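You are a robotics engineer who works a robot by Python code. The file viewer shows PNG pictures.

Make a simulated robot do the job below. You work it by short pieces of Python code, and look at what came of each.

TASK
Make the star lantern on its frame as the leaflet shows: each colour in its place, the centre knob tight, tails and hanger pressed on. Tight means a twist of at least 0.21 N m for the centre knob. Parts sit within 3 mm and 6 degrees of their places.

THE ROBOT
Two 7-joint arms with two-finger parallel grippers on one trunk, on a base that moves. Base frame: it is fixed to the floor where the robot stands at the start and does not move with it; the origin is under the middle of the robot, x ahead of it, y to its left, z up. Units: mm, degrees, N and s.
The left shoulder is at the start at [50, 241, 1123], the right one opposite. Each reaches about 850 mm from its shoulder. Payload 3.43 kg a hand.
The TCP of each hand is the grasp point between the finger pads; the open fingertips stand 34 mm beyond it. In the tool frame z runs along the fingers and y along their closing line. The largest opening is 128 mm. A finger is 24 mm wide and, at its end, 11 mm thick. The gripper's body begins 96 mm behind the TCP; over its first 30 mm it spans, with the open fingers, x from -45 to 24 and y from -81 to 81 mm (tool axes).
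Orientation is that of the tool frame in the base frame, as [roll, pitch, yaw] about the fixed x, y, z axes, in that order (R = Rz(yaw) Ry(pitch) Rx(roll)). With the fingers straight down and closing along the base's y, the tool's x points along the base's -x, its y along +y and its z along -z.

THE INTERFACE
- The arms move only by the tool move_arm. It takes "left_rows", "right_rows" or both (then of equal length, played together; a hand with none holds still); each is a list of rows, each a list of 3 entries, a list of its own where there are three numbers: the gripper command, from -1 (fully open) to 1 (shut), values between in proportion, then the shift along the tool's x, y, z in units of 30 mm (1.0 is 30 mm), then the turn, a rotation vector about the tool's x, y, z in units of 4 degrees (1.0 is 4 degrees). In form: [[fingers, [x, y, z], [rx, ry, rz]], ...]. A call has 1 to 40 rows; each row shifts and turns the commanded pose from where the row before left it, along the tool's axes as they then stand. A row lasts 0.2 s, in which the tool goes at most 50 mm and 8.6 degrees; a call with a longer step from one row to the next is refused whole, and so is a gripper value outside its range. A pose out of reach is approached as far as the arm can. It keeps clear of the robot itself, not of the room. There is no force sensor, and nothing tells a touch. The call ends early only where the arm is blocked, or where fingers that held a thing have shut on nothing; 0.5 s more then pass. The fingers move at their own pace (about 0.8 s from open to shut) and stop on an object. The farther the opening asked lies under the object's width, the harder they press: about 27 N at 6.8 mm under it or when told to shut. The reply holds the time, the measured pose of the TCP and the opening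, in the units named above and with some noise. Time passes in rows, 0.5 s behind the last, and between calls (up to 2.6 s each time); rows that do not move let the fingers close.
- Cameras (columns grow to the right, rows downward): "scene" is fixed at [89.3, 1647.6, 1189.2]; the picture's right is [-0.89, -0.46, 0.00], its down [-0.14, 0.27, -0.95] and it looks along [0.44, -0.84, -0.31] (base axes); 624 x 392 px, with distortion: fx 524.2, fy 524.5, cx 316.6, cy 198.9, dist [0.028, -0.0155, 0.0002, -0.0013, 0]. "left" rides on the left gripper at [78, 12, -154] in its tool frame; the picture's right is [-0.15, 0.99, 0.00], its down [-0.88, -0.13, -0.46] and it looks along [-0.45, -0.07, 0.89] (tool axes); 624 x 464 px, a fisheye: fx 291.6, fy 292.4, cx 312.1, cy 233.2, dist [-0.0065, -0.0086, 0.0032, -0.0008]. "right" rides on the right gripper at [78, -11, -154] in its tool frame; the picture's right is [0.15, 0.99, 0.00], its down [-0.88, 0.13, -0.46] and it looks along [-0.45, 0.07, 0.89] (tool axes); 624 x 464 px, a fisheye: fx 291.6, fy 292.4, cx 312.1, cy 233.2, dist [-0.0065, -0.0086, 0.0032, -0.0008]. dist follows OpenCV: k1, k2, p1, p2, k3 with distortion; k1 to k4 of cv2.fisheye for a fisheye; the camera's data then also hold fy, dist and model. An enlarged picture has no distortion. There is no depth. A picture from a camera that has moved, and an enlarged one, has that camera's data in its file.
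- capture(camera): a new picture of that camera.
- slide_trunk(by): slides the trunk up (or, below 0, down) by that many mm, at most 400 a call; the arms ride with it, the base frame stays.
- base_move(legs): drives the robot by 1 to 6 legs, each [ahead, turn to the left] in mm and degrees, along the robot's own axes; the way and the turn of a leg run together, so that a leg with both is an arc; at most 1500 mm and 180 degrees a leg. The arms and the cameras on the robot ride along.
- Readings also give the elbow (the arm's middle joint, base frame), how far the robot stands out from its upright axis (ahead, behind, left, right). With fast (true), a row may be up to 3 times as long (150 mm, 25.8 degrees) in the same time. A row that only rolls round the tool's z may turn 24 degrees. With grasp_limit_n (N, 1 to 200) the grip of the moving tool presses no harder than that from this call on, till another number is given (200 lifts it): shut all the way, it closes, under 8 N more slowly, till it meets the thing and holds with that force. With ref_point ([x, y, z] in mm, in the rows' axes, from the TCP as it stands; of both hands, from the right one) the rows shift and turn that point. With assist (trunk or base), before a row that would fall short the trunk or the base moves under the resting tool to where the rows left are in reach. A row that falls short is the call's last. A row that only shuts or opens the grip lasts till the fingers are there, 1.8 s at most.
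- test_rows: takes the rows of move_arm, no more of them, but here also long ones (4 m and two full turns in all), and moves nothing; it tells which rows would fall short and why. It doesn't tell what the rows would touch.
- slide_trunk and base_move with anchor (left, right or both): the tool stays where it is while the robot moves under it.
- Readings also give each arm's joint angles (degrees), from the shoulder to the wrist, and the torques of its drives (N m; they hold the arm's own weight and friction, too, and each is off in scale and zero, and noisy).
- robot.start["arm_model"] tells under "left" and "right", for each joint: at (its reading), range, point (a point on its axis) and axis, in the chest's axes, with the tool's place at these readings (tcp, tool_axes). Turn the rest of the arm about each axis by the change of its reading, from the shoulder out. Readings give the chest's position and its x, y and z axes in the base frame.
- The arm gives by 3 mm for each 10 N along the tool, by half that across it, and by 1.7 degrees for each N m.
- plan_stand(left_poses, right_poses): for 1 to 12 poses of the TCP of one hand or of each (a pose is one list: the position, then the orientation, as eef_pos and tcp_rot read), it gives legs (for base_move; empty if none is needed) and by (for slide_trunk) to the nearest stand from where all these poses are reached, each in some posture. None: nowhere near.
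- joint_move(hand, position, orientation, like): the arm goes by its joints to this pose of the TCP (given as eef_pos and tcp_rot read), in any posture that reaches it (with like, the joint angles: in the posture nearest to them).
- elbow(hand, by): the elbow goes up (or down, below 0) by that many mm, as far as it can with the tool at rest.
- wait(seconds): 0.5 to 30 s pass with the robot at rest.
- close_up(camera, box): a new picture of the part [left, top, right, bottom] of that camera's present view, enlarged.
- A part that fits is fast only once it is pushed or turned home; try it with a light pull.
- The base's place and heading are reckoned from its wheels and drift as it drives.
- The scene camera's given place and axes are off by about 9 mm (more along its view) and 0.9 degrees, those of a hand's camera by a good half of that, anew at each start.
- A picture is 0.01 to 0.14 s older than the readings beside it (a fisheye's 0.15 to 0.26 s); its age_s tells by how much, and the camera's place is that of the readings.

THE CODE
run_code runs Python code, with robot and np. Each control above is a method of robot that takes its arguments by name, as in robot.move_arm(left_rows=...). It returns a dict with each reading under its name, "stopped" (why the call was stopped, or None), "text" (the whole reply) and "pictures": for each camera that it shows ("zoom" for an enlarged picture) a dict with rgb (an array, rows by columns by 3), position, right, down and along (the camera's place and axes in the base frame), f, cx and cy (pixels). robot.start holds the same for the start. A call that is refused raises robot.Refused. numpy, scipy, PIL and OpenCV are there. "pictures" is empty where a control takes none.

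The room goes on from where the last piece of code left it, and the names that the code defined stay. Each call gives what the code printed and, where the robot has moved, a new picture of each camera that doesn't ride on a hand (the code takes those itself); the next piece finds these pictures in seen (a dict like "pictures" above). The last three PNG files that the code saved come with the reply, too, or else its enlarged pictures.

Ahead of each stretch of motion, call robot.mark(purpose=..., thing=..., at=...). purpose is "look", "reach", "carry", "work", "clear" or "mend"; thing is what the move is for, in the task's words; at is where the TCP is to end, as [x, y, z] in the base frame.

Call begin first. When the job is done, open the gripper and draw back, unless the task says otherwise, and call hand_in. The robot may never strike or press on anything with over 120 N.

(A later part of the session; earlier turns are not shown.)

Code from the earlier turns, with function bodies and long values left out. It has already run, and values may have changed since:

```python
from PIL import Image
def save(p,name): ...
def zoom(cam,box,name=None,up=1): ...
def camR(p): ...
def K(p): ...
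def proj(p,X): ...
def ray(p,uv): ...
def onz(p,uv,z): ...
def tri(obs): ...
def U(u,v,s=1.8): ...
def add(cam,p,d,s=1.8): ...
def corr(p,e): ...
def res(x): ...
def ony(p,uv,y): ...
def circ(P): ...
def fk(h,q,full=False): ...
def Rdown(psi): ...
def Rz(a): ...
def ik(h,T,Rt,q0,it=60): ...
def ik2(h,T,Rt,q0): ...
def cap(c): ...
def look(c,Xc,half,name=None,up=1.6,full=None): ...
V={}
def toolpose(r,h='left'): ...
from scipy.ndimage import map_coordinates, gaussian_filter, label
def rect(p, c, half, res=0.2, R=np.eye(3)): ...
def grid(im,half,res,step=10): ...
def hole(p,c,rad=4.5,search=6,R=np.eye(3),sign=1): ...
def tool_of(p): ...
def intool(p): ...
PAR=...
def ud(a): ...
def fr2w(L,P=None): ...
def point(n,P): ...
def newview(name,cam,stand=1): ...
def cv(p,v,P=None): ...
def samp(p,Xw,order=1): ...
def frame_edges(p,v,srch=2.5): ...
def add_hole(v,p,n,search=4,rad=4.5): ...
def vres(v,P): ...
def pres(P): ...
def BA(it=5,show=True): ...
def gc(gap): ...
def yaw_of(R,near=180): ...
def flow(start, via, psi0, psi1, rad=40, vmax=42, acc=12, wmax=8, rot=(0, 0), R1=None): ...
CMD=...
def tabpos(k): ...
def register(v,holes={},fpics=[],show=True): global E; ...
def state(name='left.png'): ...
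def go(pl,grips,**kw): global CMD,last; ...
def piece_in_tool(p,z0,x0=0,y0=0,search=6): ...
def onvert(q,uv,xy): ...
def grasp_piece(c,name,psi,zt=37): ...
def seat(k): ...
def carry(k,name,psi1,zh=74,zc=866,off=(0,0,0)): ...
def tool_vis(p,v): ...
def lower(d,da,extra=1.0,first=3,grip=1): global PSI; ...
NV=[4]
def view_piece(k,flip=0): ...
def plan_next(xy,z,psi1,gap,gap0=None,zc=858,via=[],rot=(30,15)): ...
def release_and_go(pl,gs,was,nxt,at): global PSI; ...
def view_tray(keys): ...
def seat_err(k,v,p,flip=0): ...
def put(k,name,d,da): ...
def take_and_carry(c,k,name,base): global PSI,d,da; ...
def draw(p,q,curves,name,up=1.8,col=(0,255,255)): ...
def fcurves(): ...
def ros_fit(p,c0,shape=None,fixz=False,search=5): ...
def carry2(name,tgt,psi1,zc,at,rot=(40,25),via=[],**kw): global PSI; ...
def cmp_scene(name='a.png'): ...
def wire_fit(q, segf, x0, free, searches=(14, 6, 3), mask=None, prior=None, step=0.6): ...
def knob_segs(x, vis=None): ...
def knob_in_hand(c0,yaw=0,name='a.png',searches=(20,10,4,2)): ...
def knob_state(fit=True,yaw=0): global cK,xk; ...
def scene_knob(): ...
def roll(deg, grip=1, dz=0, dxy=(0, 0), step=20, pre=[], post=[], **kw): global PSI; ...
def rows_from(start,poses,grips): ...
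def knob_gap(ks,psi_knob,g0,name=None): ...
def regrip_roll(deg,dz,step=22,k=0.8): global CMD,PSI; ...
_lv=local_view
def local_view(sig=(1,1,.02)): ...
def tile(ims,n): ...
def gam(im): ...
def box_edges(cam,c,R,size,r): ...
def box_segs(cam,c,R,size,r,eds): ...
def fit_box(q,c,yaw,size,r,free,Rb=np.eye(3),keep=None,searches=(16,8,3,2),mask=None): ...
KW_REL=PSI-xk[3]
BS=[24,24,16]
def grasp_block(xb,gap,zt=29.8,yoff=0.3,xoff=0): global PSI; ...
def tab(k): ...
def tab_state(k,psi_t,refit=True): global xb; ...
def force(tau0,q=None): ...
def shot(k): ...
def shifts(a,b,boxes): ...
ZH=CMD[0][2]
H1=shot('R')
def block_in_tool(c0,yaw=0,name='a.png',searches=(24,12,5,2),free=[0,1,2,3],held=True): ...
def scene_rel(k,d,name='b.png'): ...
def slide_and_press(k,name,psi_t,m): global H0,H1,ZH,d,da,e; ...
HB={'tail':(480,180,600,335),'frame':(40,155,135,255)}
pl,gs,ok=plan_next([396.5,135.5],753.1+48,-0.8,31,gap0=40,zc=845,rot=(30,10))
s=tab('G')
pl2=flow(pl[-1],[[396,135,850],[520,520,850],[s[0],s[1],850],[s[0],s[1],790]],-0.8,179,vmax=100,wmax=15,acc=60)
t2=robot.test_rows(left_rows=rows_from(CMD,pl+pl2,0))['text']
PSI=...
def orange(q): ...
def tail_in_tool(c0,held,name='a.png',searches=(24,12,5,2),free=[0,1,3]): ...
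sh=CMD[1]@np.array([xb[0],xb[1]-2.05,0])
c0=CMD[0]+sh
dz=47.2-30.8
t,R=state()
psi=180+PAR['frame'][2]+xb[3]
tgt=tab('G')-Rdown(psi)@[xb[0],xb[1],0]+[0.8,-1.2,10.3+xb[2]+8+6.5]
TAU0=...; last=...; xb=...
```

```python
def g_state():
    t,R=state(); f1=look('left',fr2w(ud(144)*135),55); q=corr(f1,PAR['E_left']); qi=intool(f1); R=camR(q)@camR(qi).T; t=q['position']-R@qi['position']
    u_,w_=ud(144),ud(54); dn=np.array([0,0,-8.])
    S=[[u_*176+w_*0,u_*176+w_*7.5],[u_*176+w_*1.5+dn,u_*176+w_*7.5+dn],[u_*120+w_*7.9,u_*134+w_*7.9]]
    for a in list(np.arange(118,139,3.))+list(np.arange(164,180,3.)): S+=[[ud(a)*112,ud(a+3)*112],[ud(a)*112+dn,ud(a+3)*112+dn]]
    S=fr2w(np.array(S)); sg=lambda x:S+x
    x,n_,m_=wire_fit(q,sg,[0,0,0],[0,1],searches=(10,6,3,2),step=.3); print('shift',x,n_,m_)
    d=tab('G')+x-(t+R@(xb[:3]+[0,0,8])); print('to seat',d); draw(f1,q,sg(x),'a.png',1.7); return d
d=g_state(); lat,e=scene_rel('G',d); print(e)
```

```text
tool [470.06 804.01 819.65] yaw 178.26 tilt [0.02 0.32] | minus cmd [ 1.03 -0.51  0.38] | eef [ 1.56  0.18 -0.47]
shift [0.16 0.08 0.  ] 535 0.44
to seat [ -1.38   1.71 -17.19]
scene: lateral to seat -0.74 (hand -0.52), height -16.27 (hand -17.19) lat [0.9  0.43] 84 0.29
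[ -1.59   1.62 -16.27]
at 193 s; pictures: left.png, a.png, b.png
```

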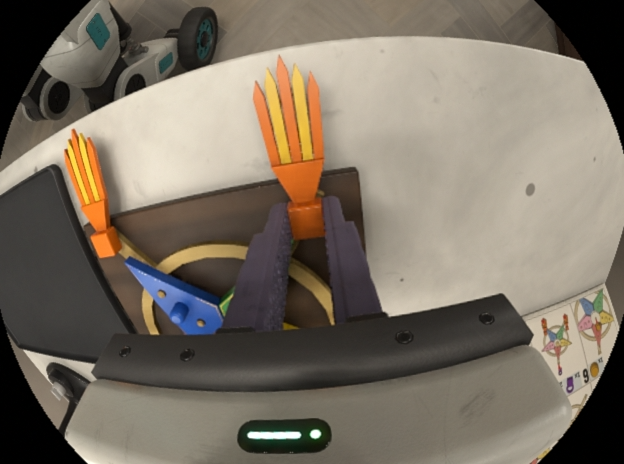

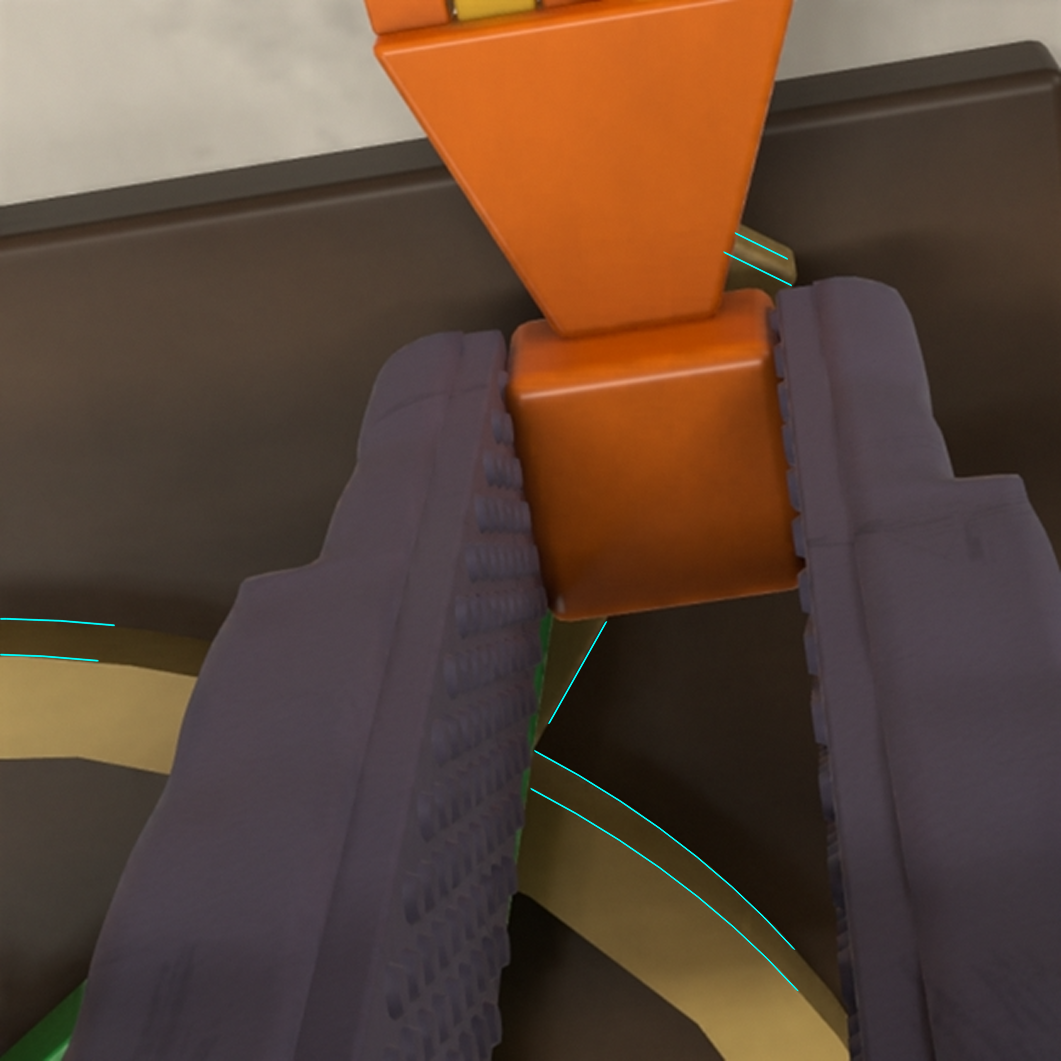

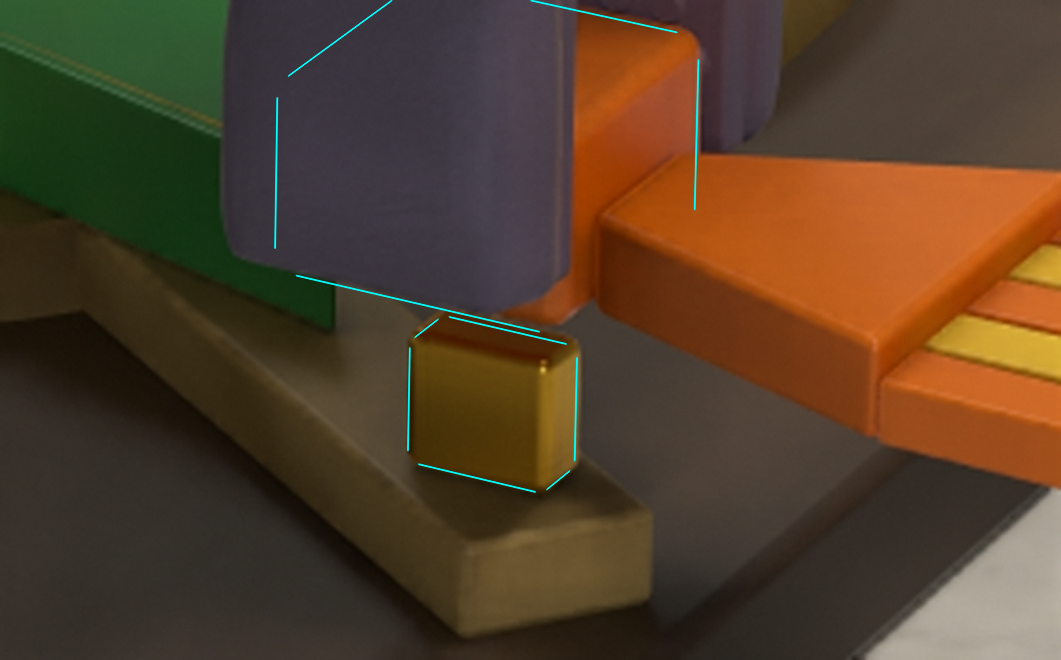

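```python
m=(d+e)/2; c1=CMD[0]+[m[0],m[1],-3.8]; go([(c1,Rdown(PSI))]*2,1); TAU0=(TAU0+last['left_joint torques'])/2
d=g_state(); lat,e=scene_rel('G',d); m=(d+e)/2; print(m)
if np.hypot(*m[:2])<1.2 and np.linalg.norm((d-e)[:2])<0.8:
    robot.mark(purpose='work',thing='second tail',at=(CMD[0]+m).tolist())
    c0=CMD[0]+[m[0],m[1],0]; go([(c0+[0,0,z],Rdown(PSI)) for z in(-1.2,-4,-7,-10,-12.6)],1); F=force(TAU0)*1000; print('F',F)
    d=g_state(); lat,e=scene_rel('G',d); ZH=CMD[0][2]; H0=shot('G')
    if e[2]>-3 and F[2]>-10:
        c0=CMD[0].copy(); go([(c0+[0,0,z],Rdown(PSI)) for z in(-3,-5.5,-7.0,-7.0)],1); print('F',force(TAU0)*1000)
        d=g_state(); lat,e=scene_rel('G',d); H1=shot('G'); Image.fromarray(np.hstack([H0['rgb'],H1['rgb']])).save('c.png')
```

```text
rows 2 stopped None t 193.4 gap 23.1 q [61.9, 121.5, -89.3, 115.9, 92.9, -62.8, 12.5] tau [-0.45, 6.81, 5.61, -0.78, 0.07, -0.05, -0.01] chest [98.0, 340.1, 1119.7]
tool [467.4  807.09 816.12] yaw 178.27 tilt [-0.01  0.31] | minus cmd [-0.15  0.9   0.66] | eef [ 0.35 -1.68 -0.87]
shift [-1.16  1.34  0.  ] 534 0.47
to seat [ -0.03  -0.11 -13.66]
scene: lateral to seat -0.43 (hand -0.07), height -13.10 (hand -13.66) lat [0.9  0.43] 65 0.26
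[ -0.19  -0.18 -13.38]
rows 5 stopped None t 194.7 gap 22.7 q [61.4, 120.4, -91.0, 115.4, 92.0, -60.7, 13.1] tau [-0.19, 6.7, 5.5, -0.71, 0.05, -0.07, -0.04] chest [98.0, 340.1, 1119.7]
F [ 0.12  0.11 -0.46]
tool [468.63 805.52 804.72] yaw 178.29 tilt [0.   0.39] | minus cmd [ 1.27 -0.48  1.85] | eef [ 1.04 -0.2   0.93]
shift [-0.12 -0.68  0.  ] 554 0.41
to seat [-0.23 -0.61 -2.26]
scene: lateral to seat -0.45 (hand -0.47), height -1.39 (hand -2.26) lat [0.9  0.43] 67 0.35
rows 4 stopped None t 195.6 gap 22.7 q [61.4, 120.4, -91.5, 115.1, 92.1, -59.9, 12.7] tau [-1.55, 3.87, 2.26, -1.09, -0.38, 0.03, 0.01] chest [98.3, 339.2, 1119.3]
F [  1.14   1.68 -14.78]
tool [468.34 806.86 802.49] yaw 178.28 tilt [0.23 0.11] | minus cmd [0.98 0.86 6.62] | eef [ 0.74 -1.2   6.83]
shift [-0.   0.9  0. ] 543 0.42
to seat [ 0.04 -0.18 -0.03]
scene: lateral to seat -0.32 (hand -0.04), height -0.17 (hand -0.03) lat [0.9  0.43] 62 0.29
at 196 s; pictures: scene, a.png, b.png, c.png
```

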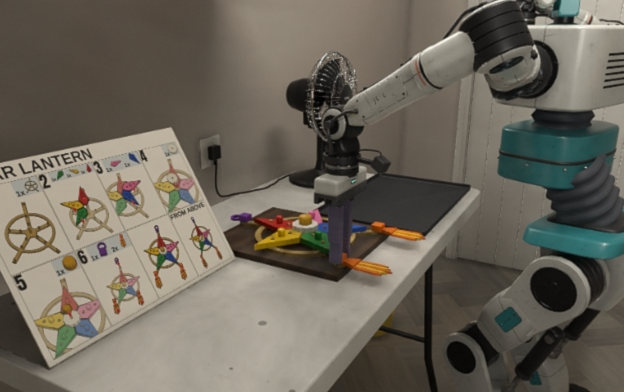

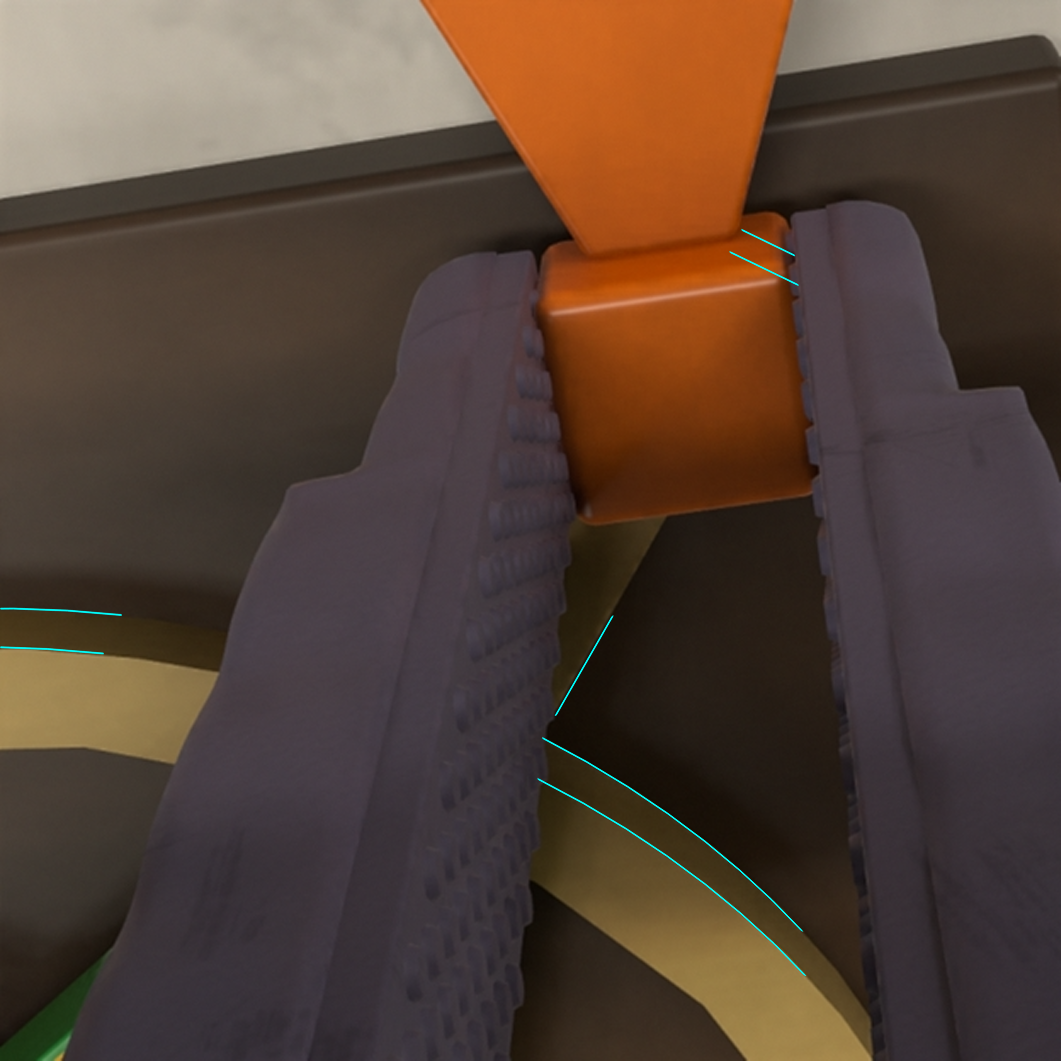

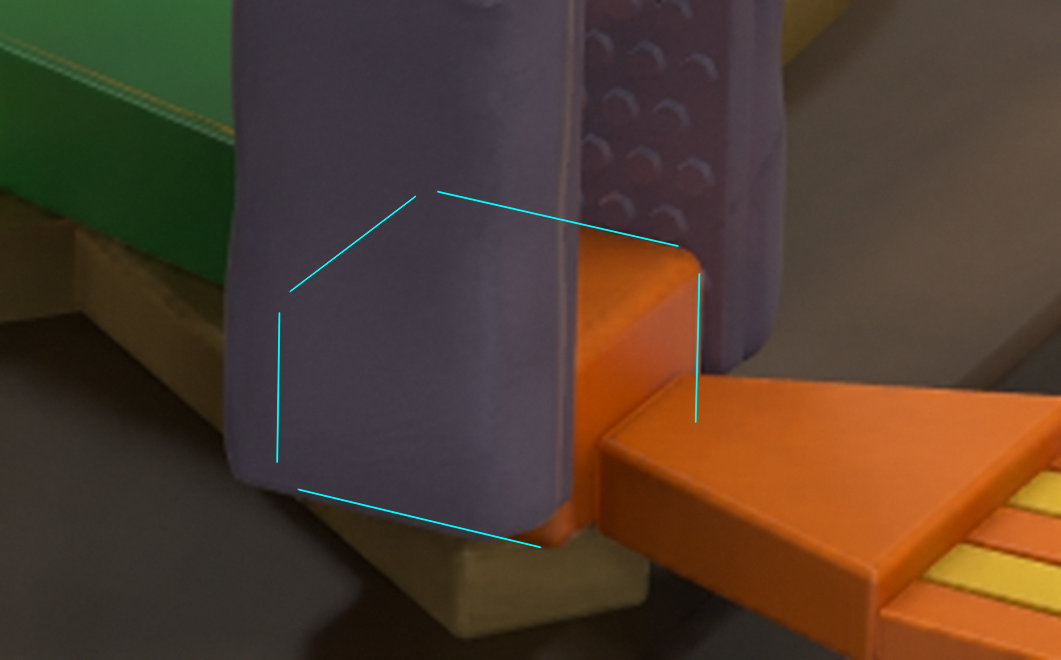

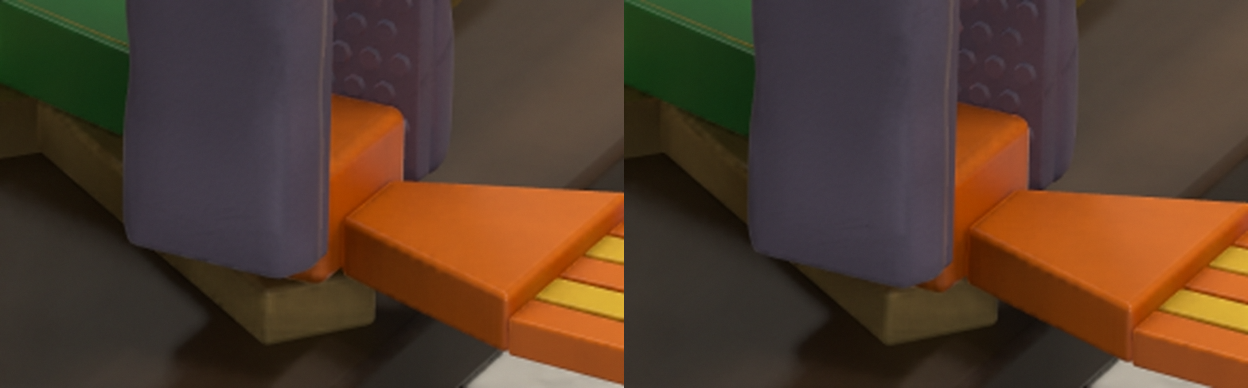

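```python
HB={'tail':(470,200,595,340),'frame':(240,300,390,352),'ring':(10,70,110,165)}
c0=CMD[0].copy(); go([(np.r_[c0[:2],ZH+z],Rdown(PSI)) for z in(-2.5,0.5,2.3,2.3)],1); print('F',force(TAU0)*1000)
H2=shot('G'); s_=shifts(H1,H2,HB); Image.fromarray(np.hstack([H1['rgb'],H2['rgb']])).save('b.png')
```

```text
rows 4 stopped None t 196.5 gap 22.7 q [61.1, 120.6, -90.6, 115.6, 92.1, -60.9, 13.3] tau [0.43, 6.93, 6.13, -1.5, -0.04, -0.4, -0.09] chest [98.0, 339.2, 1118.1]
F [-0.83  0.81  3.44]
right/up mm {'tail': (0.28, 2.65, 0.98), 'frame': (0.28, 2.33, 0.95), 'ring': (0.36, 1.82, 0.98)}
at 197 s; pictures: scene, b.png
```

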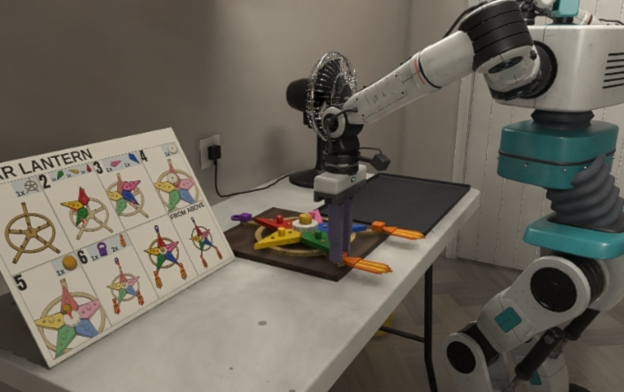

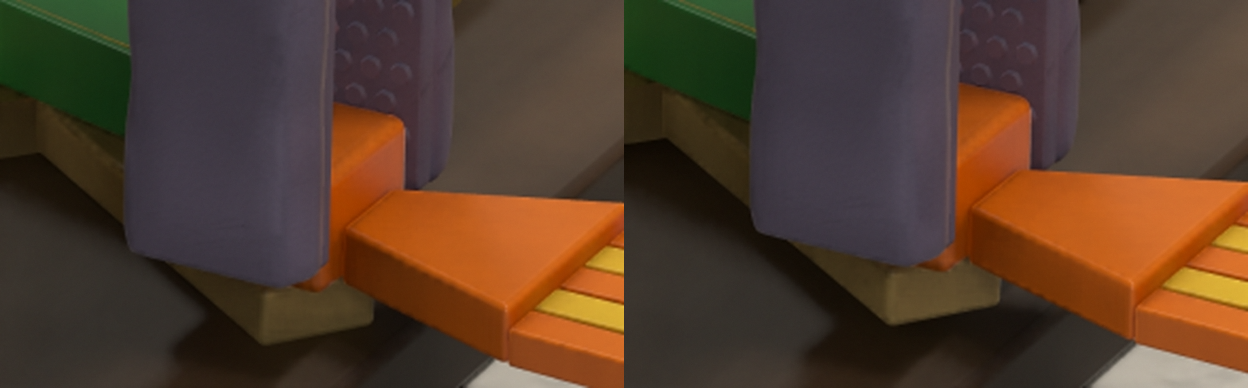

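```python
go([(np.r_[c0[:2],ZH+z],Rdown(PSI)) for z in(0.3,-1.6)],1); shifts(H1,shot('G'),HB)
c0=CMD[0]; end=[565,720,1010]; pl=[CMD]+flow(CMD,[[c0[0],c0[1],880],end],PSI,PSI,rad=45); pl+=pl[-1:]; gs=[gc(40)]*5+[-1]*(len(pl)-5)
t1=robot.test_rows(left_rows=rows_from(CMD,pl,gs))['text'];print(t1)
if t1.startswith('every'):
    robot.mark(purpose='clear',thing='star lantern',at=end); go(pl,gs)
    v=_lv((1,1,.5)); p=look('left',fr2w([-20,0,0]),235); q=cv(p,v)
    Image.fromarray(rect(q,fr2w([-20,0,12]),(240,160),0.42,Rz(PAR['frame'][2]))[0]).save('a.png')
    p=look('left',fr2w([0,0,20]),50); q=cv(p,v); Image.fromarray(grid(rect(q,fr2w([0,0,24]),45,0.12,Rz(PAR['frame'][2]))[0],45,0.12)).save('b.png')
    A_=np.arange(0,360,1.); rs_=np.arange(23,32,0.05); col,_=samp(q,fr2w([0,0,24]+ud(A_)[:,None]*rs_[None,:,None])); rr_=rs_[np.argmin(gaussian_filter(np.nan_to_num(col.min(2)),(0,3),order=(0,1)),1)]
    z=((rr_-rr_.mean())*np.exp(10j*np.radians(A_))).mean(); print('rosette lobes off by',(np.degrees(np.angle(z))/10)%36-18)
    x,n_,m_=wire_fit(q,lambda x:knob_segs(x)[:10],[*fr2w([0,0,42]),KW_REL,13.02,15,4.1,18,0,0],[0,1,3],searches=(5,3,2)); print('knob',x[:4],KW_REL,n_,m_)
    KS9=scene_knob(); knob_gap(KS9,KW_REL,-0.4)
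    zoom('scene',[220,195,435,290],'c.png',1.8)
```

```text
rows 2 stopped None t 197.5 gap 22.7 q [61.2, 120.6, -91.2, 115.4, 92.1, -60.0, 13.0] tau [-0.69, 6.74, 5.28, -0.22, 0.03, -0.31, -0.03] chest [97.8, 339.3, 1118.2]
right/up mm {'tail': (0.04, 0.13, 0.99), 'frame': (0.06, 0.09, 0.99), 'ring': (0.07, 0.01, 0.99)}
every row is in reach
rows 12 stopped None t 200.5 gap 128.1 q [59.4, 100.5, -40.6, 106.2, 100.8, -106.9, 28.5] tau [4.13, 6.44, 6.15, -1.25, 0.03, -0.09, -0.06] chest [97.8, 339.2, 1118.1]
tool [ 565.77  721.43 1008.73] yaw 178.40 tilt [-0.03  0.11] | minus cmd [ 0.77  1.43 -1.27] | eef [ 0.5  0.7 -0.4]
left51 171 0.14 [-0.26 -0.34  0.13  0.03 -0.01  0.01] frame [601.95 706.12  -1.28 763.67]
rosette lobes off by -0.9630340300695899
knob [602.07 706.23 805.67  37.32] 37.19028146872096 130 0.2
knob lateral, gap [ 0.26 -0.44] 129 0.1 rosette rims [array([ 0.55, -0.99]), array([ 0.9 , -0.27])]
at 200 s; pictures: scene, a.png, b.png, c.png
```

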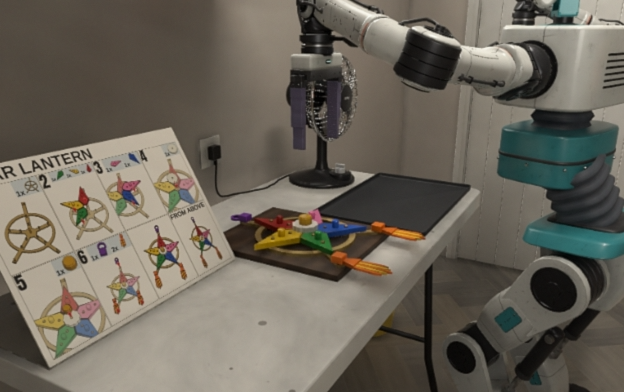

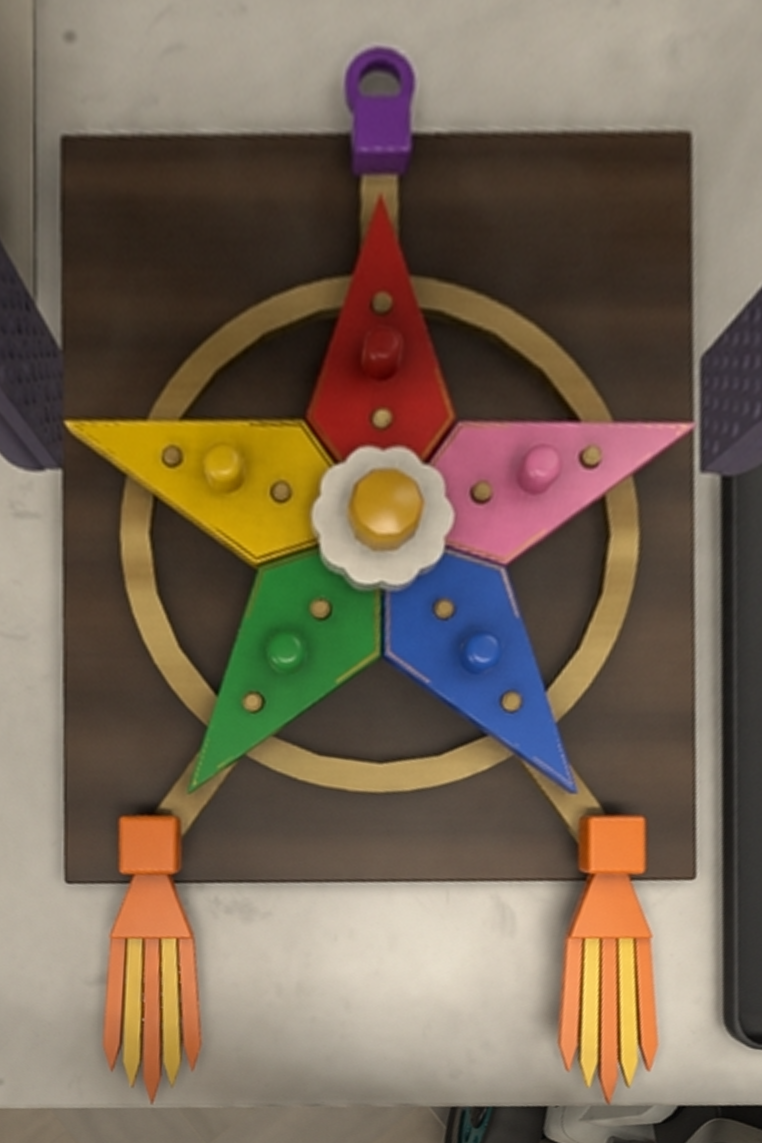

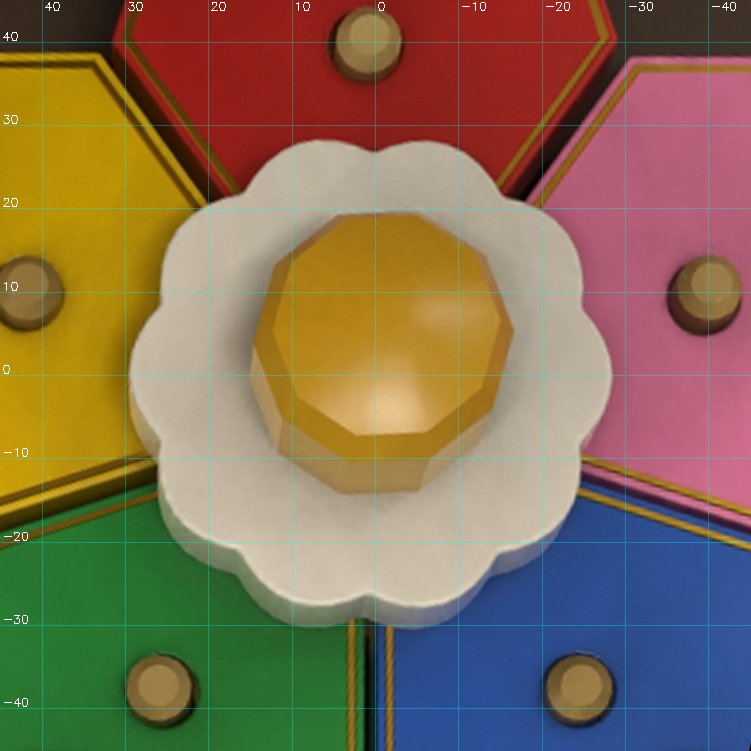

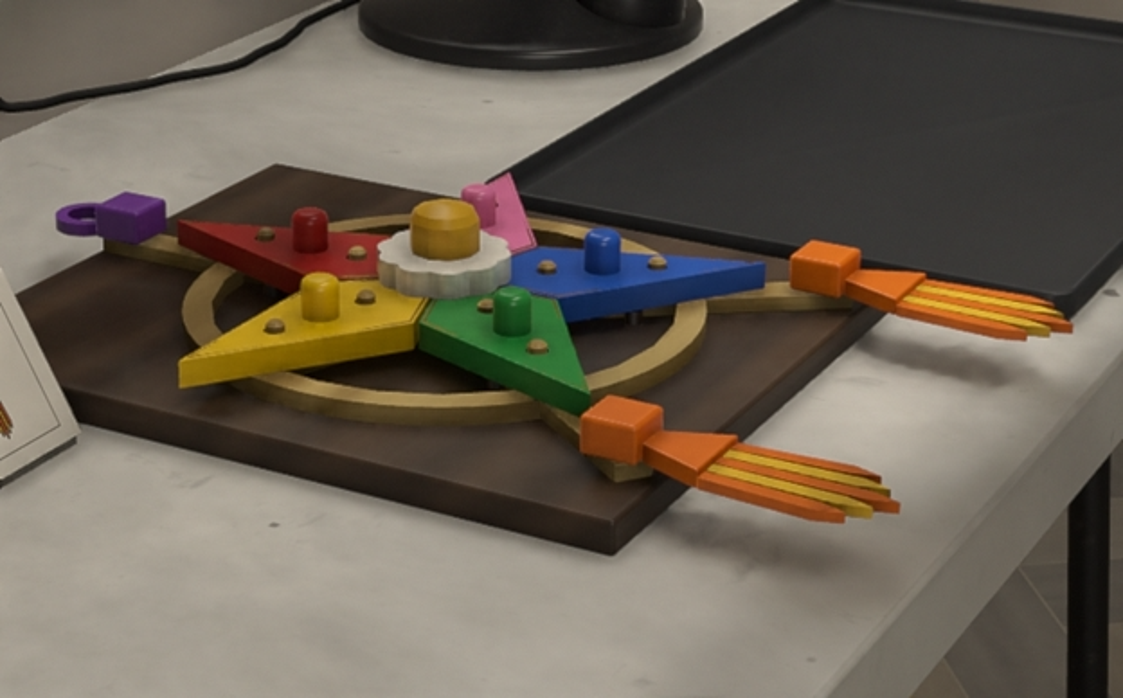

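Request:
hand_in()

```text
Handed in.
```

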